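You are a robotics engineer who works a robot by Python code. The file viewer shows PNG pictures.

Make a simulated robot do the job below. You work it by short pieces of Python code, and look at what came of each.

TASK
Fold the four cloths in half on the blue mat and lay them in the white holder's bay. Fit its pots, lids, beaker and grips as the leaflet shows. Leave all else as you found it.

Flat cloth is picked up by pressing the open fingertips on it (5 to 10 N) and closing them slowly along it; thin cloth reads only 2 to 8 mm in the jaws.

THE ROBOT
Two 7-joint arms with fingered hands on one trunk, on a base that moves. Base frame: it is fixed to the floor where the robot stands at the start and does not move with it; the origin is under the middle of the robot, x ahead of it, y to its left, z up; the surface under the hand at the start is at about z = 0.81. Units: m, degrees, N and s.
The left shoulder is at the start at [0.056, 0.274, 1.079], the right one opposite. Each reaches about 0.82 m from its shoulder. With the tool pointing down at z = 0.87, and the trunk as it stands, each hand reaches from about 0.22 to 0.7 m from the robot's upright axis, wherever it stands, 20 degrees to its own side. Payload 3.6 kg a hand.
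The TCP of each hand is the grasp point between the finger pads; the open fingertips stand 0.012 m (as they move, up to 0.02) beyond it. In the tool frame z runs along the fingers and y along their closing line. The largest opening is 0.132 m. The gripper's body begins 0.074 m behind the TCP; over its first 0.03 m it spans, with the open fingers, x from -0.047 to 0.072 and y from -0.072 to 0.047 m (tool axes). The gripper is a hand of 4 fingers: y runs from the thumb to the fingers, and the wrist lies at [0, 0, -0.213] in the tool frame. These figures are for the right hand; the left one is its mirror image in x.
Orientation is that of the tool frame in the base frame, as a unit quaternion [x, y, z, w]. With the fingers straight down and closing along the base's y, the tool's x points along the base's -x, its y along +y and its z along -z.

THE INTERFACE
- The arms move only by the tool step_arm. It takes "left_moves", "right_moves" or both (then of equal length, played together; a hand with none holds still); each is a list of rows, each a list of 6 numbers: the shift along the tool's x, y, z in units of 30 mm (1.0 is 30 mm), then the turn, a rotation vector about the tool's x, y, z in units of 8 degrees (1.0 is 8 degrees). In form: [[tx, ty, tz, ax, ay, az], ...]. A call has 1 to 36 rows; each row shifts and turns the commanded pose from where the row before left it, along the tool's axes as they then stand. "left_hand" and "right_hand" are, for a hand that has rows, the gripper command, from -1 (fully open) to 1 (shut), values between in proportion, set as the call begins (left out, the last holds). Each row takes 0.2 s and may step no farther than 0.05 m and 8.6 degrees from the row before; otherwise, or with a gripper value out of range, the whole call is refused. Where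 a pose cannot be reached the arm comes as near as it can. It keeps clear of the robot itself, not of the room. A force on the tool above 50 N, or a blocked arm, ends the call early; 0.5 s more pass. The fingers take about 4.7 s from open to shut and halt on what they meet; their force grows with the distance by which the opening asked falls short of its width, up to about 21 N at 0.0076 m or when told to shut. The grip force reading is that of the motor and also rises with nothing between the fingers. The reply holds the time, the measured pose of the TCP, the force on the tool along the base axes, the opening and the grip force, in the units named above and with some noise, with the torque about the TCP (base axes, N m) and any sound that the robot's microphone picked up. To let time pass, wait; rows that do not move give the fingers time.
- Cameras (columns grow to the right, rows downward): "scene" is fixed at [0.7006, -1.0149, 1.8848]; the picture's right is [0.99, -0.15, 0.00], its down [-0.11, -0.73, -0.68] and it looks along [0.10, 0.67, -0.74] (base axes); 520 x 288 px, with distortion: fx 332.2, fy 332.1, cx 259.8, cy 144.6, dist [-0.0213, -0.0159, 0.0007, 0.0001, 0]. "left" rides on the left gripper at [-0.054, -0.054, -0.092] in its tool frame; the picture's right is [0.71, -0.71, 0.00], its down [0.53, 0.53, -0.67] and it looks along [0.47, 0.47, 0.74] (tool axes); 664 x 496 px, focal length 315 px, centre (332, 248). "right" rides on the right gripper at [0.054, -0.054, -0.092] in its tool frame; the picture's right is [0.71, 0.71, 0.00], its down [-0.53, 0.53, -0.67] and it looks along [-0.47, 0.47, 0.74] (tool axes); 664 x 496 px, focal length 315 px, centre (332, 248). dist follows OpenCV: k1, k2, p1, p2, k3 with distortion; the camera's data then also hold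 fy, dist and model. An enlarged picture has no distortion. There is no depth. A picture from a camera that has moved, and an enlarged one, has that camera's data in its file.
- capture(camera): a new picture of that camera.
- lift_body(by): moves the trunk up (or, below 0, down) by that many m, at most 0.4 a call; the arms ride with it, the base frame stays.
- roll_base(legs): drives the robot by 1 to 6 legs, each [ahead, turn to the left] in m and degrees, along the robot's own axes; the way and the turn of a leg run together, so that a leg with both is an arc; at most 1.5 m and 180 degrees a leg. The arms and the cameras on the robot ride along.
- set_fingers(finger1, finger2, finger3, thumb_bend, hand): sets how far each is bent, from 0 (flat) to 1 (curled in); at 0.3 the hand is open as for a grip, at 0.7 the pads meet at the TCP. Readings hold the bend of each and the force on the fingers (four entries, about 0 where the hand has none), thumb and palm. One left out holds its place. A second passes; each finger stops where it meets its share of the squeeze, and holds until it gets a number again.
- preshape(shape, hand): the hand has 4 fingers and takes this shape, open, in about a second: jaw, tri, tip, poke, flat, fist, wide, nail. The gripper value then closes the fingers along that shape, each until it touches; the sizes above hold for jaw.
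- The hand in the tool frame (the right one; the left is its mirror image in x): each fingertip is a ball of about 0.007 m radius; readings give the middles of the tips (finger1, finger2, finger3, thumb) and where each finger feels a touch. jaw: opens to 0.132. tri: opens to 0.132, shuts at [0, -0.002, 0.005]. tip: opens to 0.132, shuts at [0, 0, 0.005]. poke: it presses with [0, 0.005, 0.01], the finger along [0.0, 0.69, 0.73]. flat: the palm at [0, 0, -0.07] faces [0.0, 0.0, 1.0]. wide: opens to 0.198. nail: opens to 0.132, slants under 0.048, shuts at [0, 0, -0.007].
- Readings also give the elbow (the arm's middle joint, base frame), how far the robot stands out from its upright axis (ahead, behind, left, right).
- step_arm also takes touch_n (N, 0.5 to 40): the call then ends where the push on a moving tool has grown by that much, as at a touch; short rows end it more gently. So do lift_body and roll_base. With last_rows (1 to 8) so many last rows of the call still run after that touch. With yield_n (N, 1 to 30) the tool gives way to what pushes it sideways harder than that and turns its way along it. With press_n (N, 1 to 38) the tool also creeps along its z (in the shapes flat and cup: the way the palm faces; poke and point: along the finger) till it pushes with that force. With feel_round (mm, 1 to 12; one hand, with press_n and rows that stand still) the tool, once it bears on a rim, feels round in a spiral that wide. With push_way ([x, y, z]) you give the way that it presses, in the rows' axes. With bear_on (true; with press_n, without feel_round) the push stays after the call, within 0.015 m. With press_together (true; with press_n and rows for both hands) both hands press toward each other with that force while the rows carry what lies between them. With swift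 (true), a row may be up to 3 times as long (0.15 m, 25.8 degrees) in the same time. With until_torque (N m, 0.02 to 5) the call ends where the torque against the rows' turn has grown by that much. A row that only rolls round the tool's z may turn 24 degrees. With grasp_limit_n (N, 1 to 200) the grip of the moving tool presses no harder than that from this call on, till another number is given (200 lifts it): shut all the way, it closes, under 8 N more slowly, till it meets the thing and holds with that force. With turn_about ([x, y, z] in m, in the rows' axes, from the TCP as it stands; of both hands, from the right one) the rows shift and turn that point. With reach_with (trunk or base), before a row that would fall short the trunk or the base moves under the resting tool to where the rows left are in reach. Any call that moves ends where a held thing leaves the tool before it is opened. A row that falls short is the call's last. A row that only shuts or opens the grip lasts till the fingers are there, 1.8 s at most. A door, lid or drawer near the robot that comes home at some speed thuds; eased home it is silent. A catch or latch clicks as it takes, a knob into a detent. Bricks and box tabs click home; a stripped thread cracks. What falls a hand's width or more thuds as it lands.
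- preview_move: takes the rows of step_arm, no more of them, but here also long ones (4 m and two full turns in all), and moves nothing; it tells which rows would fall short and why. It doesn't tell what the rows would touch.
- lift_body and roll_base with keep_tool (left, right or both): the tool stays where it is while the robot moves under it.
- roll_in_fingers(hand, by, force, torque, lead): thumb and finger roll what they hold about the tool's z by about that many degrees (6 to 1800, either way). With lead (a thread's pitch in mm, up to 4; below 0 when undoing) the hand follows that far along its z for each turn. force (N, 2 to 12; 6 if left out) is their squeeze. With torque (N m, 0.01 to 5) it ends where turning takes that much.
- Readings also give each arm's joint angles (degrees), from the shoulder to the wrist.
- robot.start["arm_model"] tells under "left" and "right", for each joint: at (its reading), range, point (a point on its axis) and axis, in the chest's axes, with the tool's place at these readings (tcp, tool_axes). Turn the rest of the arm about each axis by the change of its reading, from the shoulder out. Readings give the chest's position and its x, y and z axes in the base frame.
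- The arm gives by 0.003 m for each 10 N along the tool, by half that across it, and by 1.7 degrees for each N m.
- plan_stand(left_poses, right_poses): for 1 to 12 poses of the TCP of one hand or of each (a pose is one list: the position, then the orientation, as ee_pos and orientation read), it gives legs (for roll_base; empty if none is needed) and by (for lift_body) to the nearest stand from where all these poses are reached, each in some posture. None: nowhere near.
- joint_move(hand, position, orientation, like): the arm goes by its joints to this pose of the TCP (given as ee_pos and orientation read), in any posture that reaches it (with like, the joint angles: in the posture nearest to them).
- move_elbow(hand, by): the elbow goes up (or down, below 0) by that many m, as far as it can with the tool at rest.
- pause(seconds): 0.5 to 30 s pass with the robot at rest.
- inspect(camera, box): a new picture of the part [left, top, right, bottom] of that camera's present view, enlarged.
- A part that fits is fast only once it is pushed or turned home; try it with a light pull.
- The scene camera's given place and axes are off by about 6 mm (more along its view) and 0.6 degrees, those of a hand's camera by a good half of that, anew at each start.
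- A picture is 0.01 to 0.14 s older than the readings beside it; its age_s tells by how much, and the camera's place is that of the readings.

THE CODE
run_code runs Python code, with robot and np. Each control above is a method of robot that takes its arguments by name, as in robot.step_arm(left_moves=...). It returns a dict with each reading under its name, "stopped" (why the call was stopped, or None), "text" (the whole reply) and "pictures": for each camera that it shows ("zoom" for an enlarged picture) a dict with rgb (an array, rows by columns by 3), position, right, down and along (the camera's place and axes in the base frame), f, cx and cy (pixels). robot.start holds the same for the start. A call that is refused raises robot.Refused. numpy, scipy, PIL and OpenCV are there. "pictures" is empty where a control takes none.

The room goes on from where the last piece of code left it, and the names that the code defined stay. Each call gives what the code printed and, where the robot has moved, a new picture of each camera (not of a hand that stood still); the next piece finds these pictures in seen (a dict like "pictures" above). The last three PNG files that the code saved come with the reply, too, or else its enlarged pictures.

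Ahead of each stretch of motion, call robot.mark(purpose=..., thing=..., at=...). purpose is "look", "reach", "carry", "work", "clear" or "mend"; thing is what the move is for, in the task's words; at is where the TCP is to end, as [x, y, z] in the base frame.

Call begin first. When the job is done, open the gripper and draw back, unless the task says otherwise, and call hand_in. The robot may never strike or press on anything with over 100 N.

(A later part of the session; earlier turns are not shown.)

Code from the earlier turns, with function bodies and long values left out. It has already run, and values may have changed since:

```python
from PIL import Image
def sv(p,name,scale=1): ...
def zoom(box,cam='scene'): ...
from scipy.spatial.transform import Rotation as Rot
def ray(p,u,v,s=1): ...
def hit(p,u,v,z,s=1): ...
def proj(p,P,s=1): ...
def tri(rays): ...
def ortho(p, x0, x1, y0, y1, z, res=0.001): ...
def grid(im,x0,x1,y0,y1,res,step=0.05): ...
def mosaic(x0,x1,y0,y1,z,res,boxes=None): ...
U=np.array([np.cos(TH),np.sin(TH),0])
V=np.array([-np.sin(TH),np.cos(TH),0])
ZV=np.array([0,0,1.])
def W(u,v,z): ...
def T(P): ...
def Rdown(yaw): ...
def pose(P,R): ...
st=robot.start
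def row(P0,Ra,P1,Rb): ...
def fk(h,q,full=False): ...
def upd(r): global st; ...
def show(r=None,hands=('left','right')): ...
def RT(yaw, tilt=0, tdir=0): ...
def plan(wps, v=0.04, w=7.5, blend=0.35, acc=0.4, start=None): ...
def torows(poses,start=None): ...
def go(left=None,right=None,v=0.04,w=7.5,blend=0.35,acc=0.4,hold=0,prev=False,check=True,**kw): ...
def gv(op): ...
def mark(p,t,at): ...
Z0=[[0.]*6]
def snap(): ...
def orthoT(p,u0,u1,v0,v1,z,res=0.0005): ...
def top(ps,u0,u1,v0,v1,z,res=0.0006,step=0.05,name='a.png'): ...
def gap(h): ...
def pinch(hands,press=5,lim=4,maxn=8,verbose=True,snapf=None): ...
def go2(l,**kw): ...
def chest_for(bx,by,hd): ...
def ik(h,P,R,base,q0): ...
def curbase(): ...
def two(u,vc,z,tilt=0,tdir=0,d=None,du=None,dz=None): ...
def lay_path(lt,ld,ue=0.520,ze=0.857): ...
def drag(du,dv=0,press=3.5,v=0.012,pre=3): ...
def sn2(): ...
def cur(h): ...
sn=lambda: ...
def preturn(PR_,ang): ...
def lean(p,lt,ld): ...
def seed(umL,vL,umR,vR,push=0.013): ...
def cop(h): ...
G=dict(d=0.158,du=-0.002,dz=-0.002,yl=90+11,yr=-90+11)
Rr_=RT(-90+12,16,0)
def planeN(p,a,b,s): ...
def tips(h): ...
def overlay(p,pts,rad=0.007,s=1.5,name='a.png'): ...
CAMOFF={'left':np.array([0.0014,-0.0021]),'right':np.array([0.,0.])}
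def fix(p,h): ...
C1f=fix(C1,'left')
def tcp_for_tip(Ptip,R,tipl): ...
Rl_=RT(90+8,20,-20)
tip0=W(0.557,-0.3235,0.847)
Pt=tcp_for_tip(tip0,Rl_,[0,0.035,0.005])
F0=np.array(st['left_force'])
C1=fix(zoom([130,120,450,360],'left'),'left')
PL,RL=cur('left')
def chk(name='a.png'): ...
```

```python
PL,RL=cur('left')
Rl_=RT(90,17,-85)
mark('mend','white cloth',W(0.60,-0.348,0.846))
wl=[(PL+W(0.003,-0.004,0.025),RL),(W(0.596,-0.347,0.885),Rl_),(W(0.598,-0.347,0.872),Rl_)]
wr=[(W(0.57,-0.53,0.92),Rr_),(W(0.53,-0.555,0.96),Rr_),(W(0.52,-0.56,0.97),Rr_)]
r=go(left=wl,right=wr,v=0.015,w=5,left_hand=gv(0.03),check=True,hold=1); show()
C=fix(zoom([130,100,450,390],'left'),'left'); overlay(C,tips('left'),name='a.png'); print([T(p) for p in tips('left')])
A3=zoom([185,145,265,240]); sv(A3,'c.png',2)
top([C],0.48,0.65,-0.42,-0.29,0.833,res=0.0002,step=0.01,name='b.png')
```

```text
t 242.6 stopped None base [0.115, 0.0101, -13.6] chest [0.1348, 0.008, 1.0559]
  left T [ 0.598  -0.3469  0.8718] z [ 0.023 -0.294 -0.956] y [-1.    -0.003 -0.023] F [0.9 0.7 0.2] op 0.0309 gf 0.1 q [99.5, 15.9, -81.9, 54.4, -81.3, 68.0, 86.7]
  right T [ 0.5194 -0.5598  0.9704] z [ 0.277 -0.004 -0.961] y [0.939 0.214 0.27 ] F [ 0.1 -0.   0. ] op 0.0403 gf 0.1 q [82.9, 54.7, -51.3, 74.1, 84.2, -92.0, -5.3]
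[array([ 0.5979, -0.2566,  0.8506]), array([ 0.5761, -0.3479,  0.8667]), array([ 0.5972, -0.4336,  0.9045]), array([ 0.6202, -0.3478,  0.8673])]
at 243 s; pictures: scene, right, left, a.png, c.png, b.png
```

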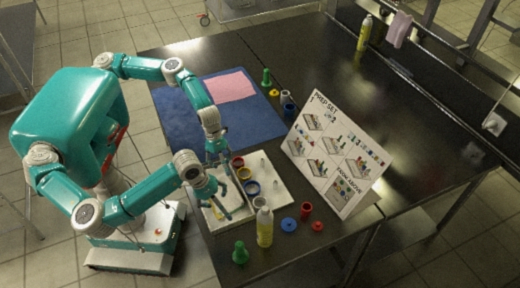

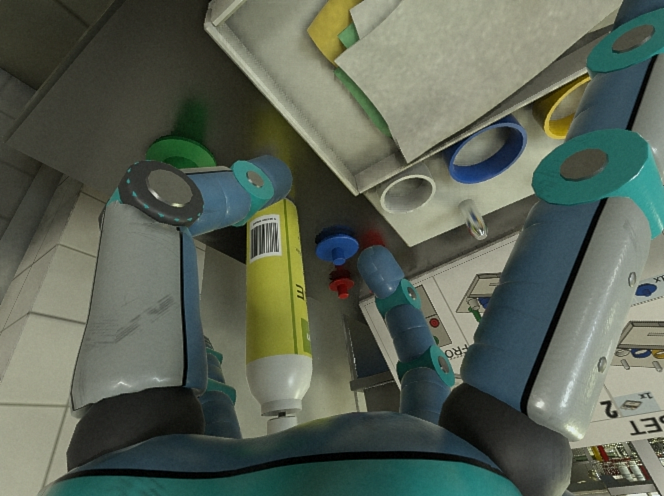

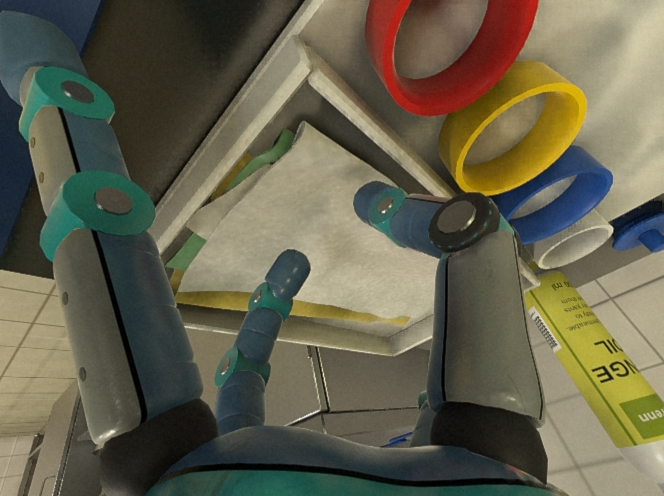

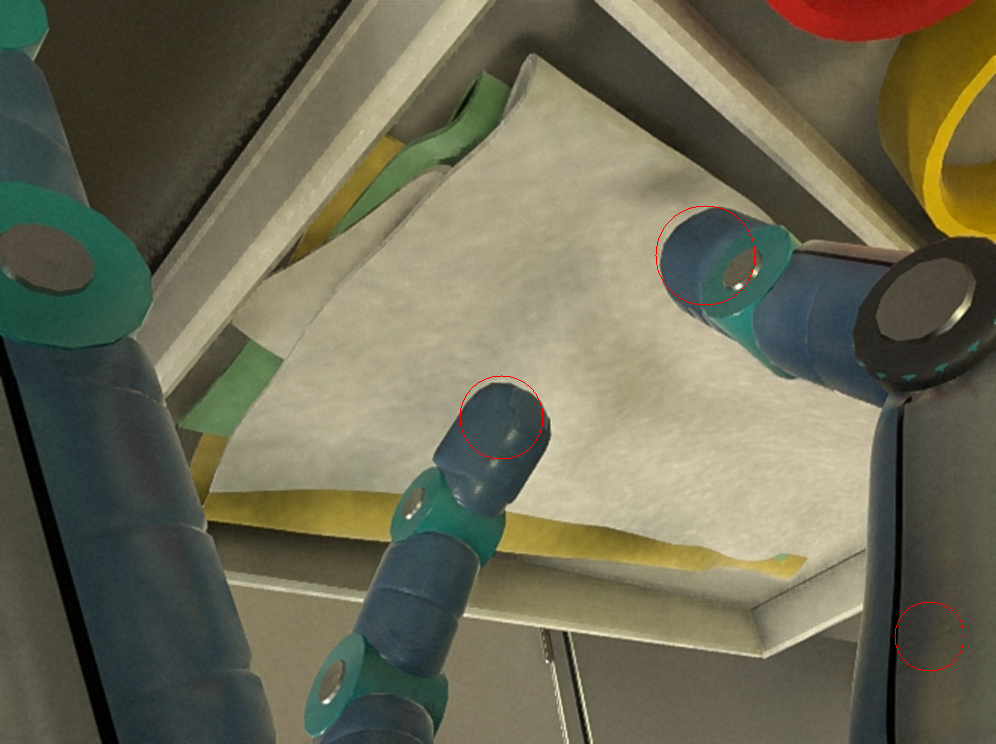

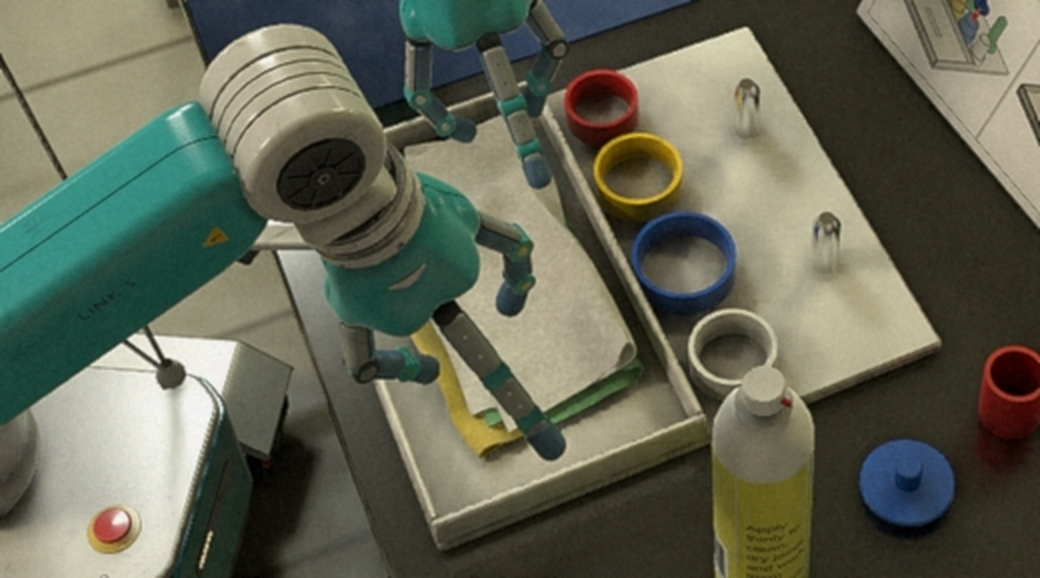

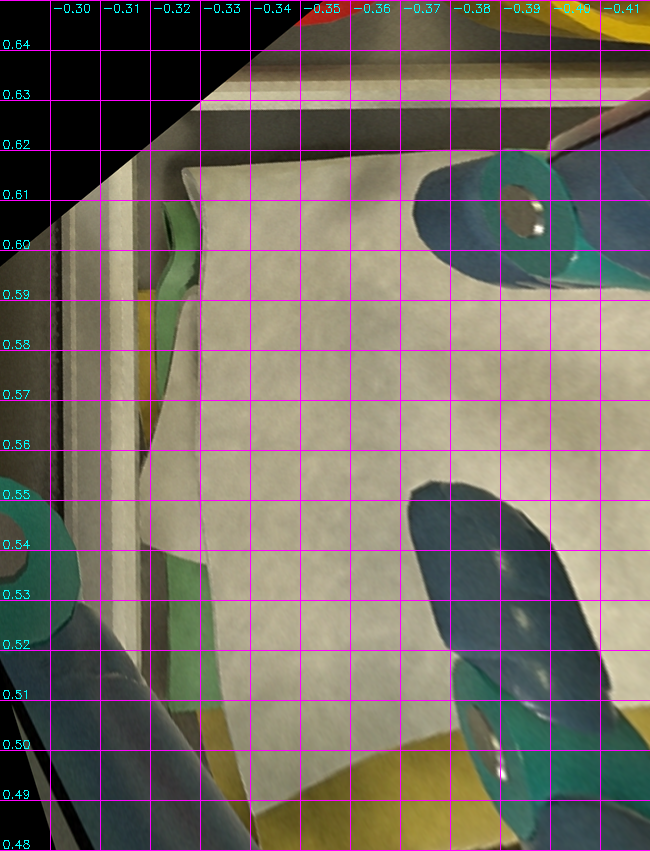

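```python
import inspect as _i
print(G, Z0)
pl=robot.capture(camera='left')['pictures']['left']; pr=robot.capture(camera='right')['pictures']['right']; ps=robot.capture(camera='scene')['pictures']['scene']
sv(pl,'l.png',1.5); sv(pr,'r.png',1.5); sv(ps,'s.png',2)
```

```text
{'d': 0.16, 'du': -0.002, 'dz': -0.002, 'yl': 101, 'yr': -79} [[0.0, 0.0, 0.0, 0.0, 0.0, 0.0]]
at 243 s; pictures: l.png, r.png, s.png
```

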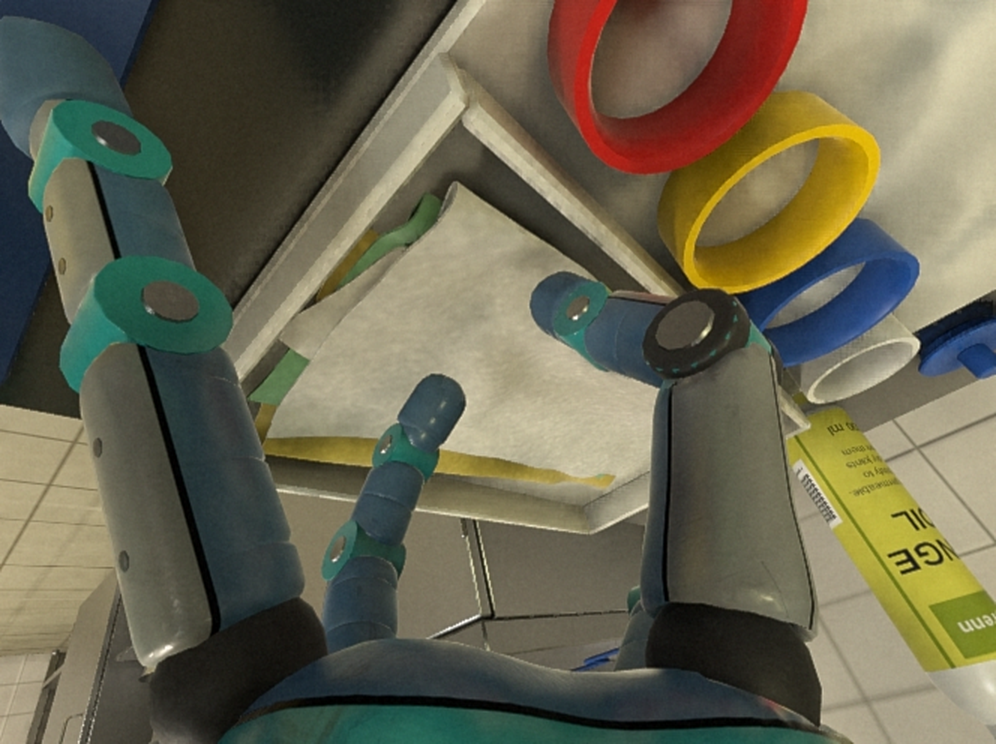

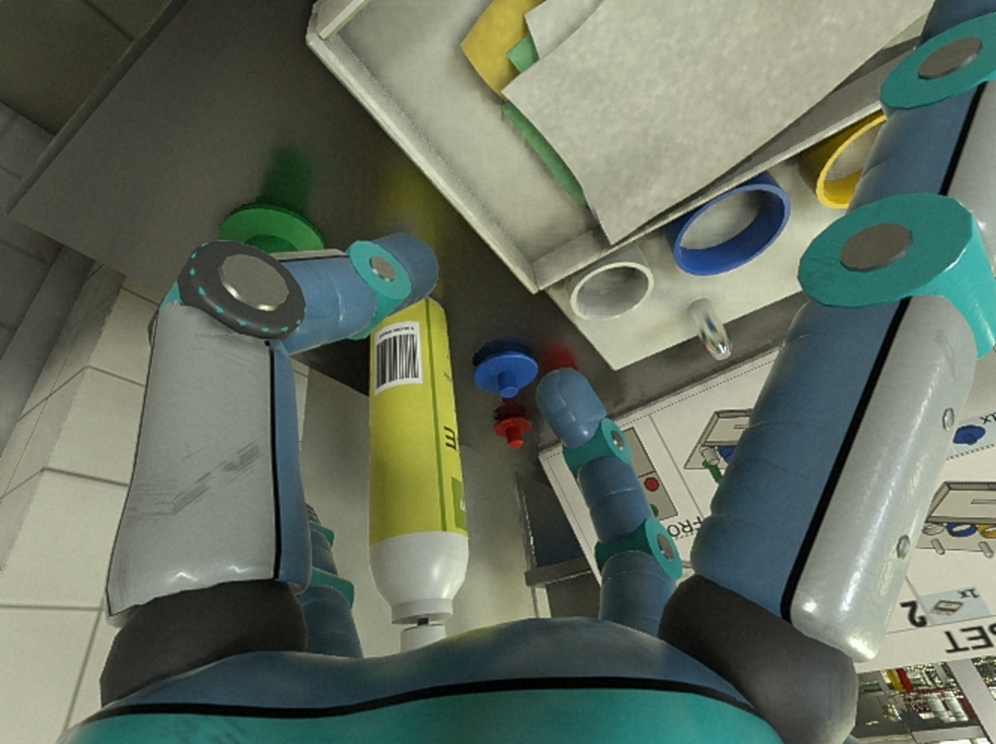

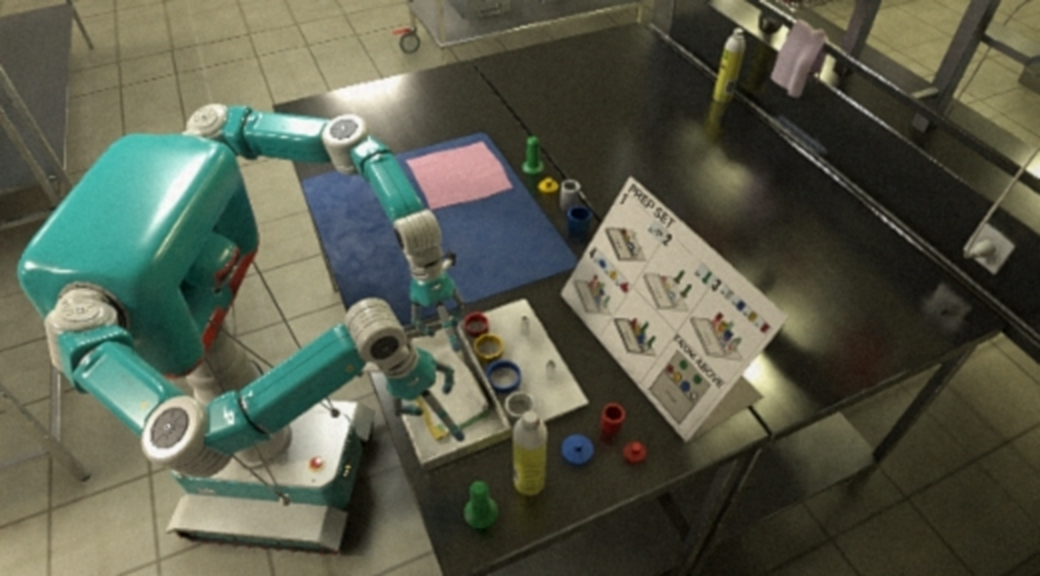

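```python
show()
print(T(tips('left')[1]),T(tips('left')[3]),T(tips('left')[0]),T(tips('left')[2]))
top([fix(pl,'left'),pr],0.45,0.70,-0.62,-0.27,0.830,res=0.0005,step=0.025,name='a.png')
z1=zoom([150,90,400,340],'left'); sv(z1,'z1.png')
```

```text
t 242.6 stopped None base [0.115, 0.0101, -13.6] chest [0.1348, 0.008, 1.0559]
  left T [ 0.598  -0.3469  0.8718] z [ 0.023 -0.294 -0.956] y [-1.    -0.003 -0.023] F [0.9 0.7 0.2] op 0.0309 gf 0.1 q [99.5, 15.9, -81.9, 54.4, -81.3, 68.0, 86.7]
  right T [ 0.5194 -0.5598  0.9704] z [ 0.277 -0.004 -0.961] y [0.939 0.214 0.27 ] F [ 0.1 -0.   0. ] op 0.0403 gf 0.1 q [82.9, 54.7, -51.3, 74.1, 84.2, -92.0, -5.3]
[ 0.5761 -0.3479  0.8667] [ 0.6202 -0.3478  0.8673] [ 0.5979 -0.2566  0.8506] [ 0.5972 -0.4336  0.9045]
at 243 s; pictures: a.png, z1.png
```

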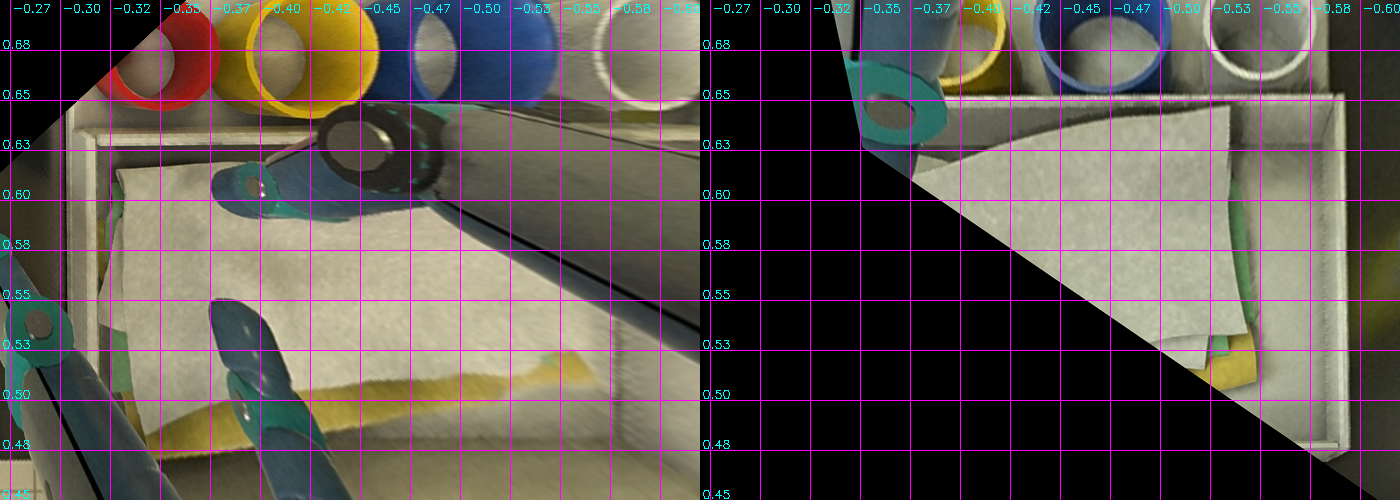

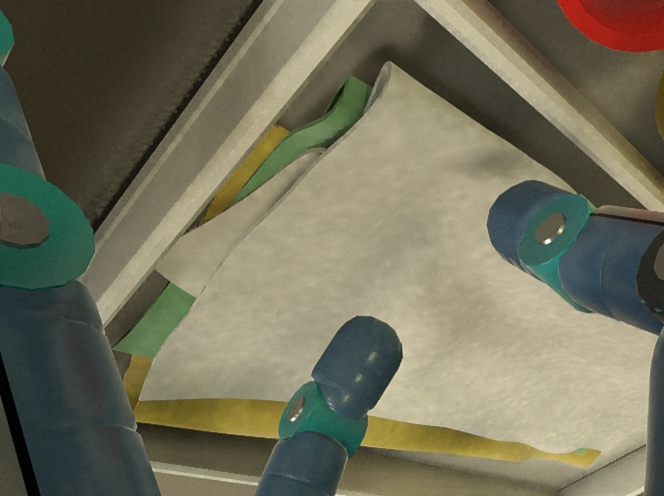

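```python
P,R=cur('left')
tgt=W(0.5995,-0.347,0.846)
mark('mend','white cloth',tgt)
r=go(left=[(tgt,R)],v=0.008,hold=2,touch_n=2.0,check=False)
show(hands=('left',)); print(T(tips('left')[1]),T(tips('left')[3]),T(tips('left')[0]), cop('left'))
print(r['text'][-900:])
z1=zoom([180,90,440,300],'left'); sv(z1,'z1.png')
```

```text
t 244.4 stopped None base [0.115, 0.0101, -13.6] chest [0.1348, 0.008, 1.0559]
  left T [ 0.6    -0.3468  0.8455] z [ 0.023 -0.294 -0.956] y [-1.    -0.003 -0.023] F [0.9 0.7 0.1] op 0.0309 gf 0.1 q [97.2, 14.9, -83.0, 53.7, -82.5, 65.8, 86.2]
[ 0.5781 -0.3479  0.8404] [ 0.6222 -0.3478  0.841 ] [ 0.6005 -0.2594  0.8227] 0.46770006580813767
2]
right_ee_pos: [0.6489, -0.4028, 0.9701]
right_orientation: [0.513, 0.847, 0.1, 0.098]
right_force: [0.2, -0.1, 0.0]
right_mean force: [0.13, -0.05, -0.03]
right_wrist_torque: [0.02, 0.01, 0.02]
right_opening: 0.0403
right_grasp_force: 0.1
right_shape: tip
right_bend: [0.05, 0.58, 0.08, 0.58]
right_finger forces: [0.0, 0.0, 0.1, 0.0, 0.0, 0.0]
right_fingertips: [[0.0955, -0.0006, -0.0086], [0.0, 0.0271, 0.0052], [-0.0929, 0.0002, -0.0071], [0.0003, -0.0266, 0.0044]]
right_joint angles: [82.9, 54.7, -51.3, 74.1, 84.2, -92.0, -5.3]
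right_elbow: [0.3259, -0.4957, 1.0888]
left joints allow a turn about the tool's z of: [250.0, -90.0]
trunk travel left (down, up): [-0.333, 0.342]
robot x, y, heading: [0.115, 0.0101, -13.6]
stands out: [0.68, 0.26, 0.35, 0.52]
chest position: [0.1348, 0.008, 1.0559]
chest axes: [[0.9698, -0.2324, -0.0738], [0.2331, 0.9725, 0.0001], [0.0717, -0.0172, 0.9973]]
at 244 s; pictures: scene, left, z1.png
```

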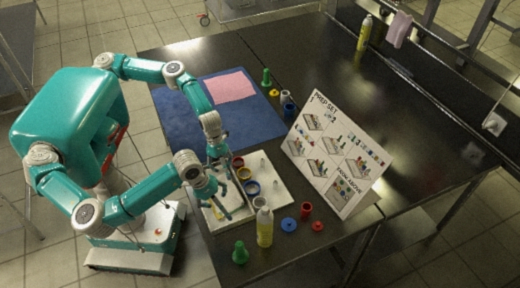

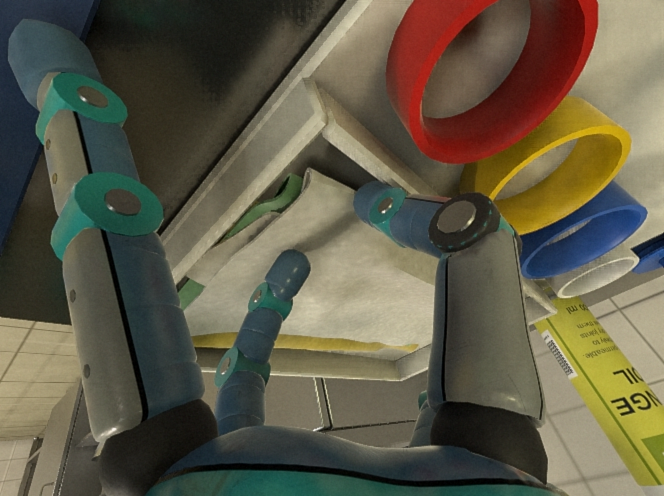

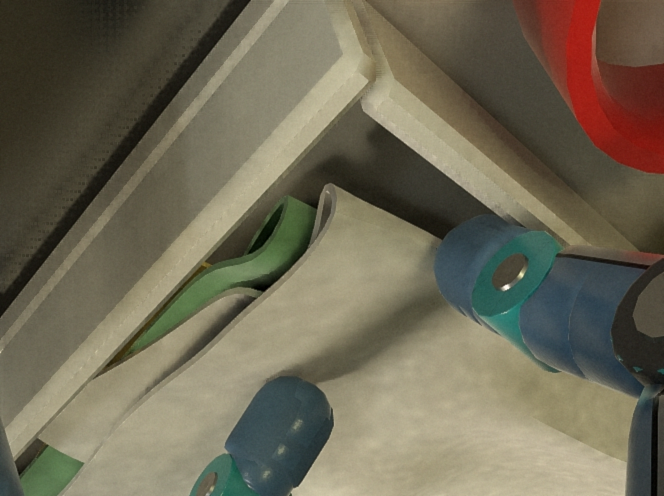

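```python
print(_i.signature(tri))
pl2=seen['left']
def tri2(l):
    A=np.zeros((3,3));b=np.zeros(3)
    for o,d in l:
        M=np.eye(3)-np.outer(d,d);A+=M;b+=M@o
    X=np.linalg.solve(A,b); return X,[np.linalg.norm(np.cross(X-o,d)) for o,d in l]
a=fix(pl,'left'); b=fix(z1,'left')
for n,(p1,p2) in dict(whitecrease=((455,182),(333,185)),greenloop=((428,194),(288,196)),wallcorner=((468,103),(368,85))).items():
    X,e=tri2([ray(a,*p1,s=1.5),ray(b,*p2)]); print(n,T(X),np.round(e,4))
Image.fromarray(pl['rgb']).crop((240,80,360,200)).resize((720,720),Image.LANCZOS).save('c1.png')
z2=zoom([250,150,400,260],'left'); sv(z2,'z2.png')
print([proj(fix(z2,'left'),t) for t in tips('left')[[1,3]]])
```

```text
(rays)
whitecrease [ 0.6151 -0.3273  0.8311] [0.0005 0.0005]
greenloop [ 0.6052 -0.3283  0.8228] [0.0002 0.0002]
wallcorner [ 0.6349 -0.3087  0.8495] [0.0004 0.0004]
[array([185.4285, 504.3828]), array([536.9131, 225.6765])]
at 244 s; pictures: c1.png, z2.png
```

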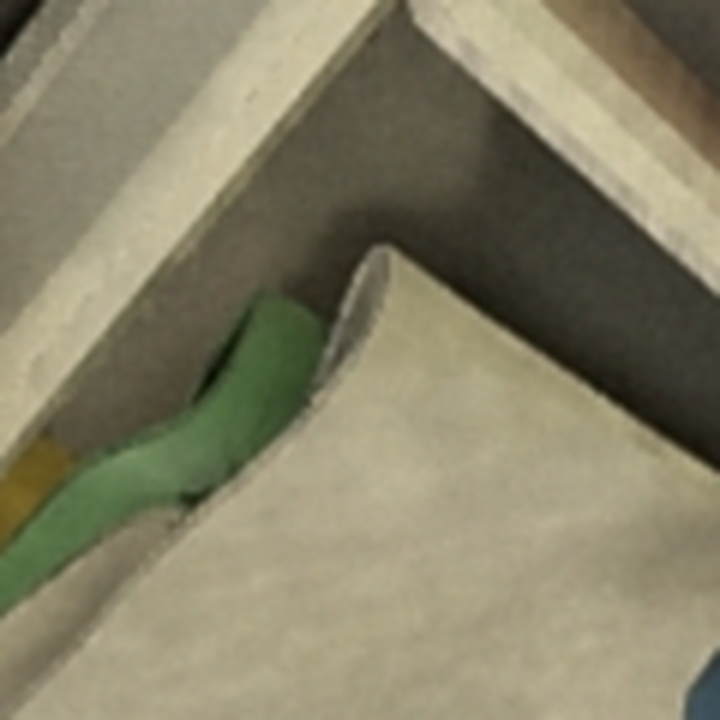

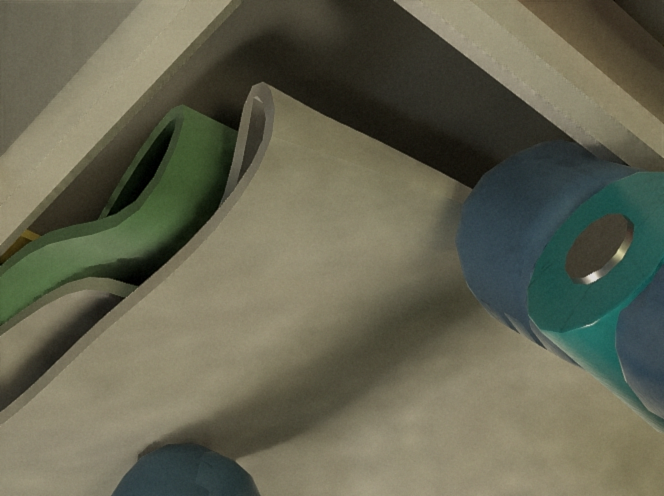

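```python
print(st['left_finger forces'])
P,R=cur('left')
R2=Rot.from_rotvec(V*np.radians(3.5))*Rot.from_rotvec(U*np.radians(3.0))*R
print(T(R2.apply([0,0,1])),T(R2.apply([0,1,0])))
tgt=W(0.6005,-0.347,0.841)
print([T(tgt+R2.apply(t)) for t in st['left_fingertips']])
```

```text
[0.0, 0.1, 0.0, 0.0, 0.0, 0.0]
[-0.0366 -0.2433 -0.9693] [-0.9993 -0.002   0.0383]
[array([ 0.5999, -0.2586,  0.8228]), array([ 0.5783, -0.3478,  0.8372]), array([ 0.6015, -0.4353,  0.8691]), array([ 0.6224, -0.3477,  0.8351])]
at 244 s; pictures: none, as the robot has not moved
```

```python
mark('mend','white cloth',tgt)
r=go(left=[(tgt,R2)],v=0.002,w=1.5,hold=2,touch_n=2.5,check=False)
show(hands=('left',)); print(T(tips('left')[1]),T(tips('left')[3]),T(tips('left')[0]), st['left_finger forces'])
z1=zoom([180,90,440,300],'left'); sv(z1,'z1.png')
z2=zoom([250,150,400,260],'left'); sv(z2,'z2.png')
```

```text
STOPPED stopped in row 6 (left hand): the force on the tool changed by as much as was asked; the commanded pose now lies on the row's line, as far along as the tool got
t 246.2 stopped stopped in row 6 (left hand): the force on the tool changed by as much as was asked; the commanded pose now lies on the row's line, as far along as the tool got base [0.115, 0.0101, -13.6] chest [0.1345, 0.008, 1.0559]
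  left T [ 0.5989 -0.3477  0.8422] z [-0.03  -0.248 -0.968] y [-1.    -0.004  0.031] F [-1.2  0.5  1.5] op 0.029 gf 0.0 q [97.1, 11.1, -81.7, 45.3, -79.2, 70.1, 81.2]
[ 0.5767 -0.3486  0.8382] [ 0.6193 -0.3495  0.8367] [ 0.5983 -0.2594  0.8236] [0.1, 0.0, 0.1, 0.1, 2.1, 0.0]
at 246 s; pictures: scene, left, z1.png, z2.png
```

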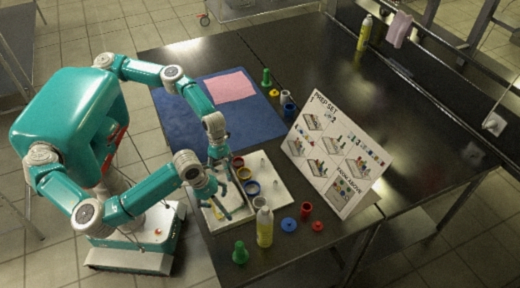

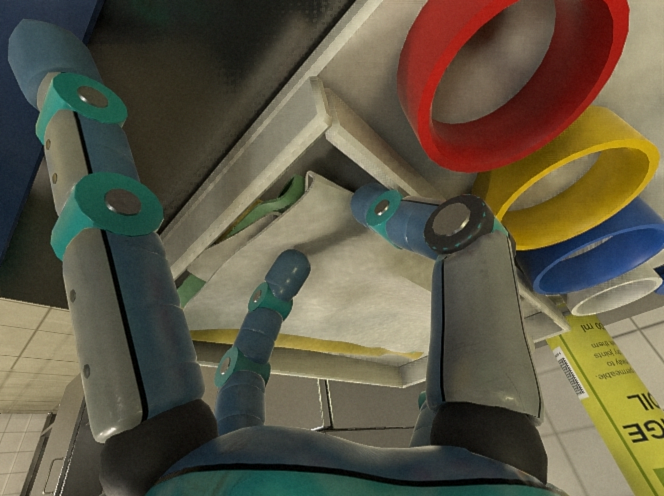

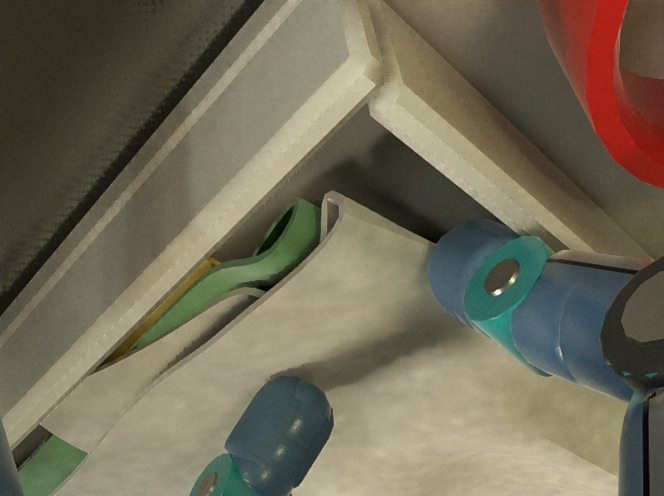

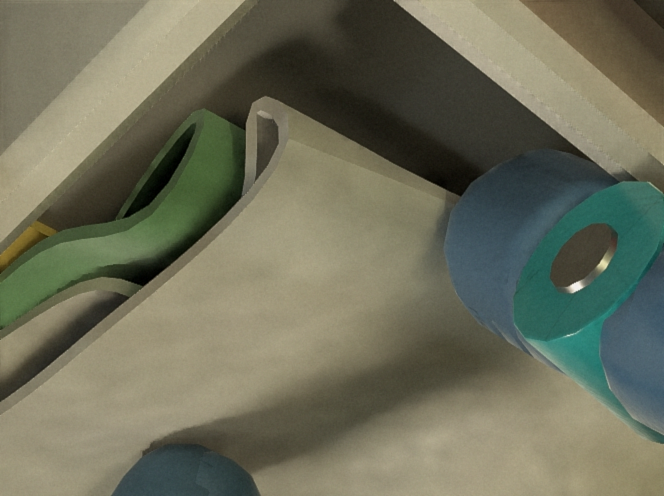

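```python
P,R=cur('left')
d=R.inv().apply(-ZV*0.0025 - U*0.001)/0.03
rows=[list(d/3)+[0,0,0]]*3+Z0*2
mark('mend','white cloth',P-ZV*0.0025)
r=upd(robot.step_arm(left_moves=rows,left_hand=1,grasp_limit_n=5.5))
show(hands=('left',)); print(T(tips('left')[1]),T(tips('left')[3]),gap('left'), st['left_finger forces'])
z1=zoom([180,90,440,300],'left'); sv(z1,'z1.png')
```

```text
t 249.1 stopped None base [0.115, 0.0101, -13.6] chest [0.1344, 0.0082, 1.0559]
  left T [ 0.5985 -0.3476  0.8417] z [-0.03  -0.251 -0.968] y [-0.999 -0.003  0.032] F [0.1 1.6 4.7] op 0.0 gf 4.7 q [97.0, 11.2, -81.7, 45.4, -79.2, 70.0, 81.2]
[ 0.5951 -0.3501  0.8336] [ 0.6054 -0.3507  0.8329] 0.010329569206893383 [0.0, 0.0, 0.0, 0.0, 0.0, 0.0]
at 249 s; pictures: scene, left, z1.png
```

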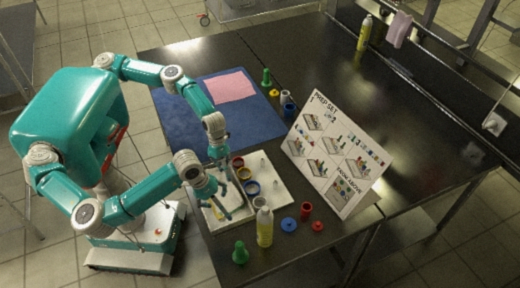

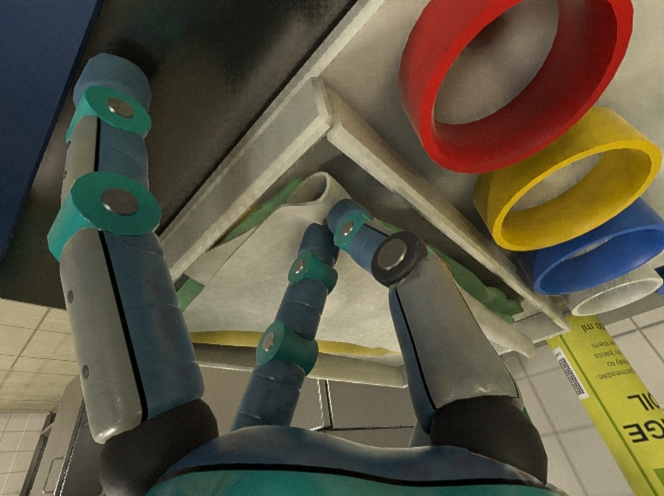

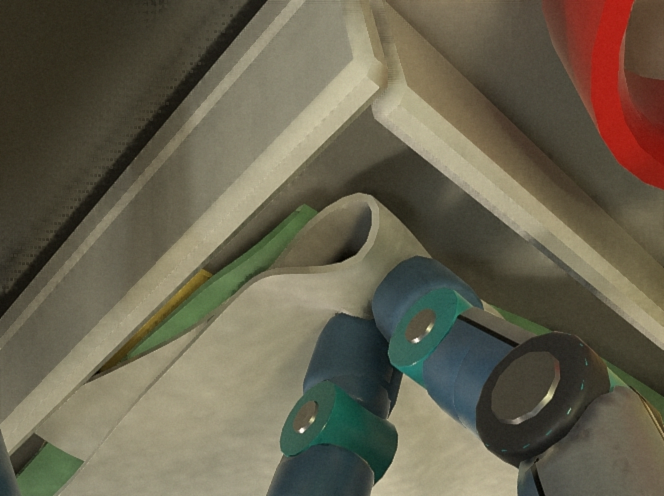

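```python
print([T(t) for t in tips('left')]); print(st['left_bend'], st['left_fingertips'])
print([k for k in st.keys() if 'left' in k])
z2=zoom([250,150,400,280],'left'); sv(z2,'z2.png')
pr=robot.capture(camera='right')['pictures']['right']; sv(pr,'r.png',1.5)
z3=zoom([185,135,265,225],'scene'); sv(z3,'z3.png',2)
```

```text
[array([ 0.5985, -0.2724,  0.8187]), array([ 0.5951, -0.3501,  0.8336]), array([ 0.5994, -0.4273,  0.861 ]), array([ 0.6054, -0.3507,  0.8329])]
[0.25, 0.67, 0.21, 0.7] [[-0.0786, -0.001, 0.0034], [0.0003, 0.0031, 0.0085], [0.0819, 0.0, 0.0013], [0.0008, -0.0072, 0.0091]]
['left_ee_pos', 'left_orientation', 'left_force', 'left_mean force', 'left_wrist_torque', 'left_opening', 'left_grasp_force', 'left_shape', 'left_bend', 'left_finger forces', 'left_fingertips', 'left_joint angles', 'left_elbow', "left joints allow a turn about the tool's z of", 'trunk travel left (down, up)']
at 249 s; pictures: z2.png, r.png, z3.png
```

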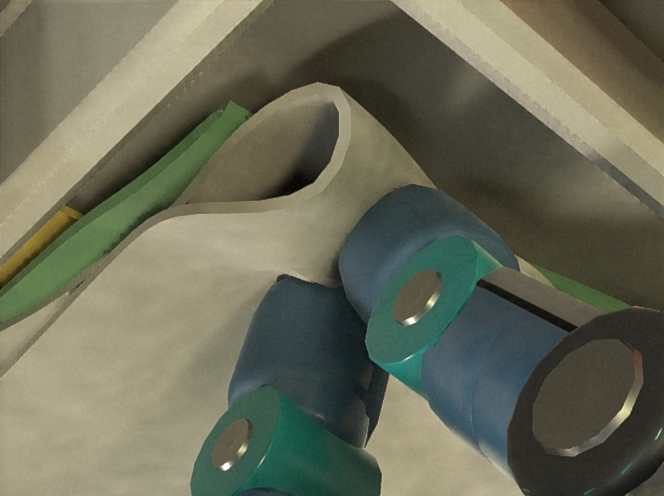

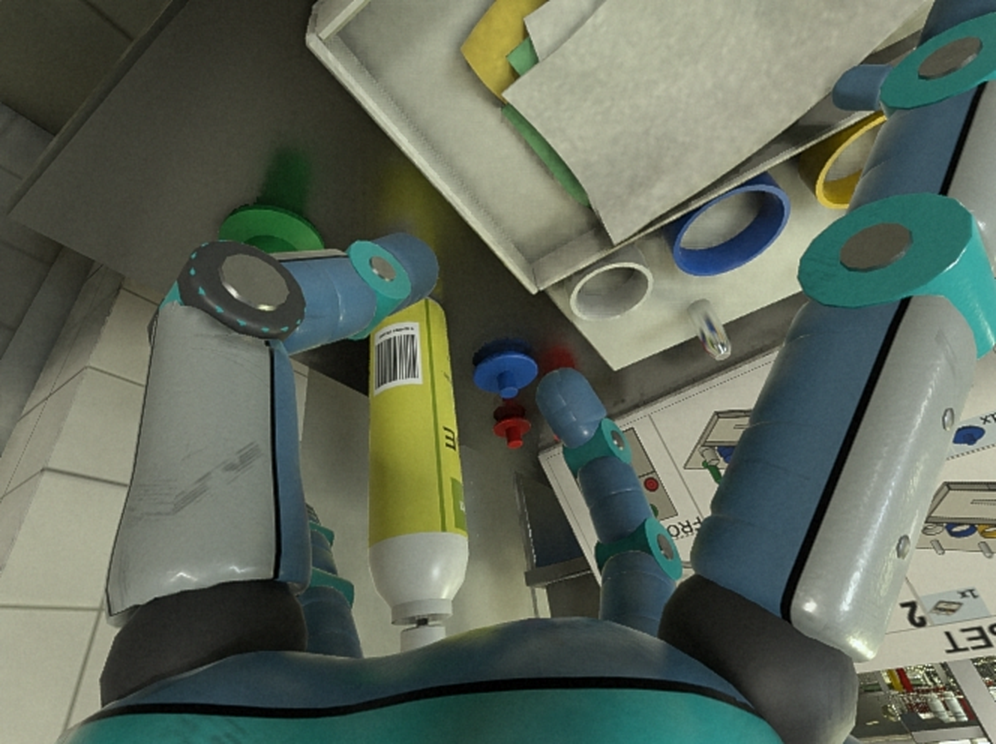

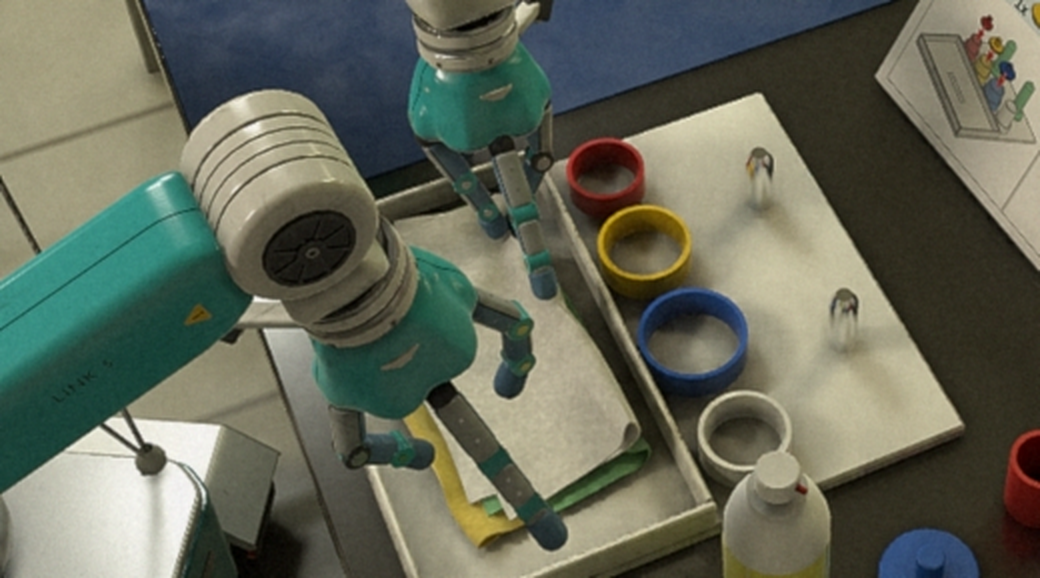

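```python
P,R=cur('left')
tgt=P+ZV*0.012
mark('mend','white cloth',tgt)
zb=z2
r=go(left=[(tgt,R)],v=0.006,hold=1,check=False)
show(hands=('left',)); print([T(t) for t in tips('left')],gap('left'))
z1=zoom([180,90,440,300],'left'); sv(z1,'z1.png')
z2=zoom([250,150,400,280],'left'); sv(z2,'z2.png')
z3=zoom([200,140,250,200],'scene'); sv(z3,'z3.png',2)
```

```text
t 250.3 stopped None base [0.115, 0.0101, -13.6] chest [0.1349, 0.0079, 1.0559]
  left T [ 0.5984 -0.3479  0.8523] z [-0.03  -0.248 -0.968] y [-1.    -0.004  0.031] F [ 0.6  0.8 -0.1] op 0.0 gf 5.7 q [98.0, 11.6, -81.3, 45.7, -78.7, 71.0, 81.4]
[array([ 0.5979, -0.274 ,  0.8305]), array([ 0.5935, -0.3495,  0.844 ]), array([ 0.5994, -0.4235,  0.8688]), array([ 0.6053, -0.3509,  0.8435])] 0.011893275410920239
at 250 s; pictures: scene, left, z1.png, z2.png, z3.png
```

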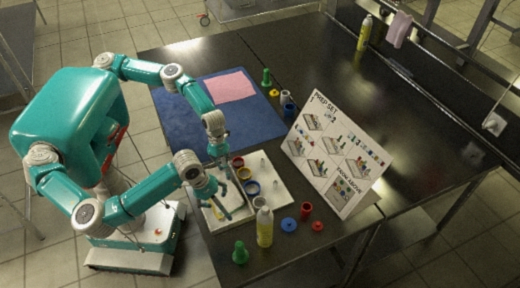

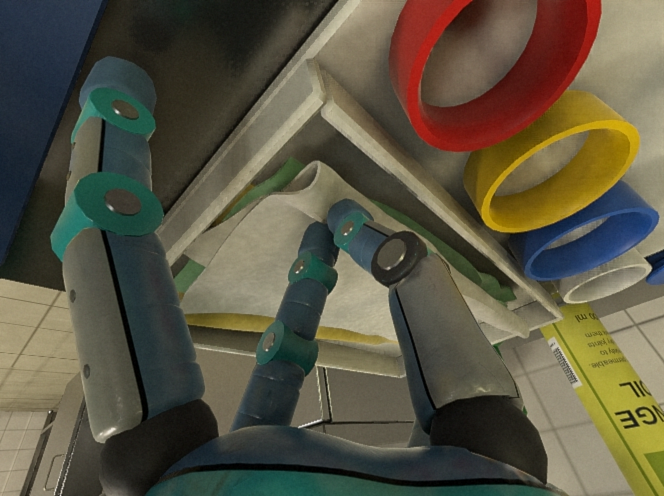

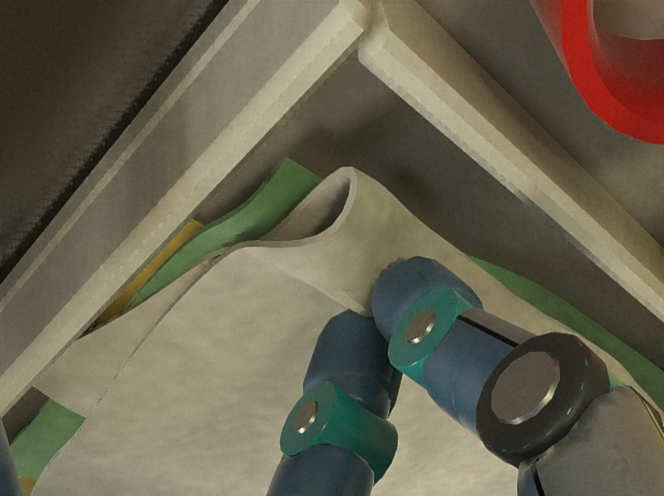

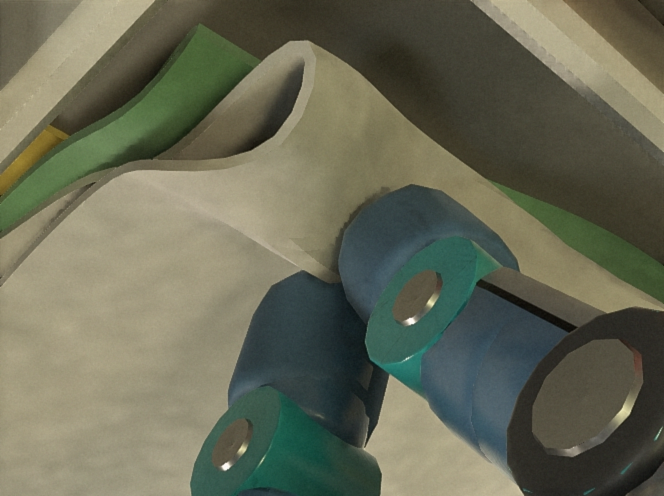

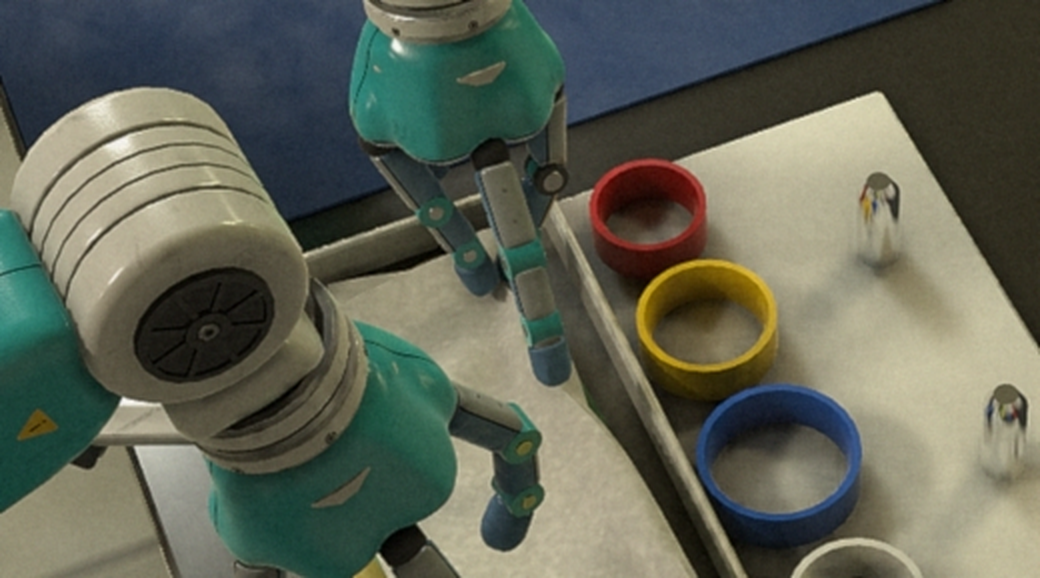

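```python
P,R=cur('left')
print([T(t) for t in tips('right')])
Rn=RT(90,15,-90)
tgt=W(0.560,-0.375,0.922)
mark('mend','white cloth',tgt)
r=go(left=[(W(0.592,-0.353,0.878),R),(tgt,Rn)],v=0.012,hold=1)
show(hands=('left',)); print(gap('left'))
pl=robot.capture(camera='left')['pictures']['left']; sv(pl,'l.png',1.5)
pr=robot.capture(camera='right')['pictures']['right']; sv(pr,'r.png',1.5)
z3=zoom([180,140,260,220],'scene'); sv(z3,'z3.png',2)
```

```text
[array([ 0.4972, -0.4665,  0.9722]), array([ 0.5465, -0.554 ,  0.9725]), array([ 0.5368, -0.6504,  0.983 ]), array([ 0.4958, -0.5652,  0.9588])]
t 252.8 stopped None base [0.115, 0.0101, -13.6] chest [0.1349, 0.008, 1.0559]
  left T [ 0.5599 -0.3741  0.9216] z [ 0.    -0.262 -0.965] y [-1.    -0.002  0.   ] F [ 0.4  0.8 -0.3] op 0.0 gf 5.2 q [106.1, 8.9, -79.2, 45.4, -77.3, 75.2, 86.2]
0.009932774033471212
at 253 s; pictures: scene, left, l.png, r.png, z3.png
```

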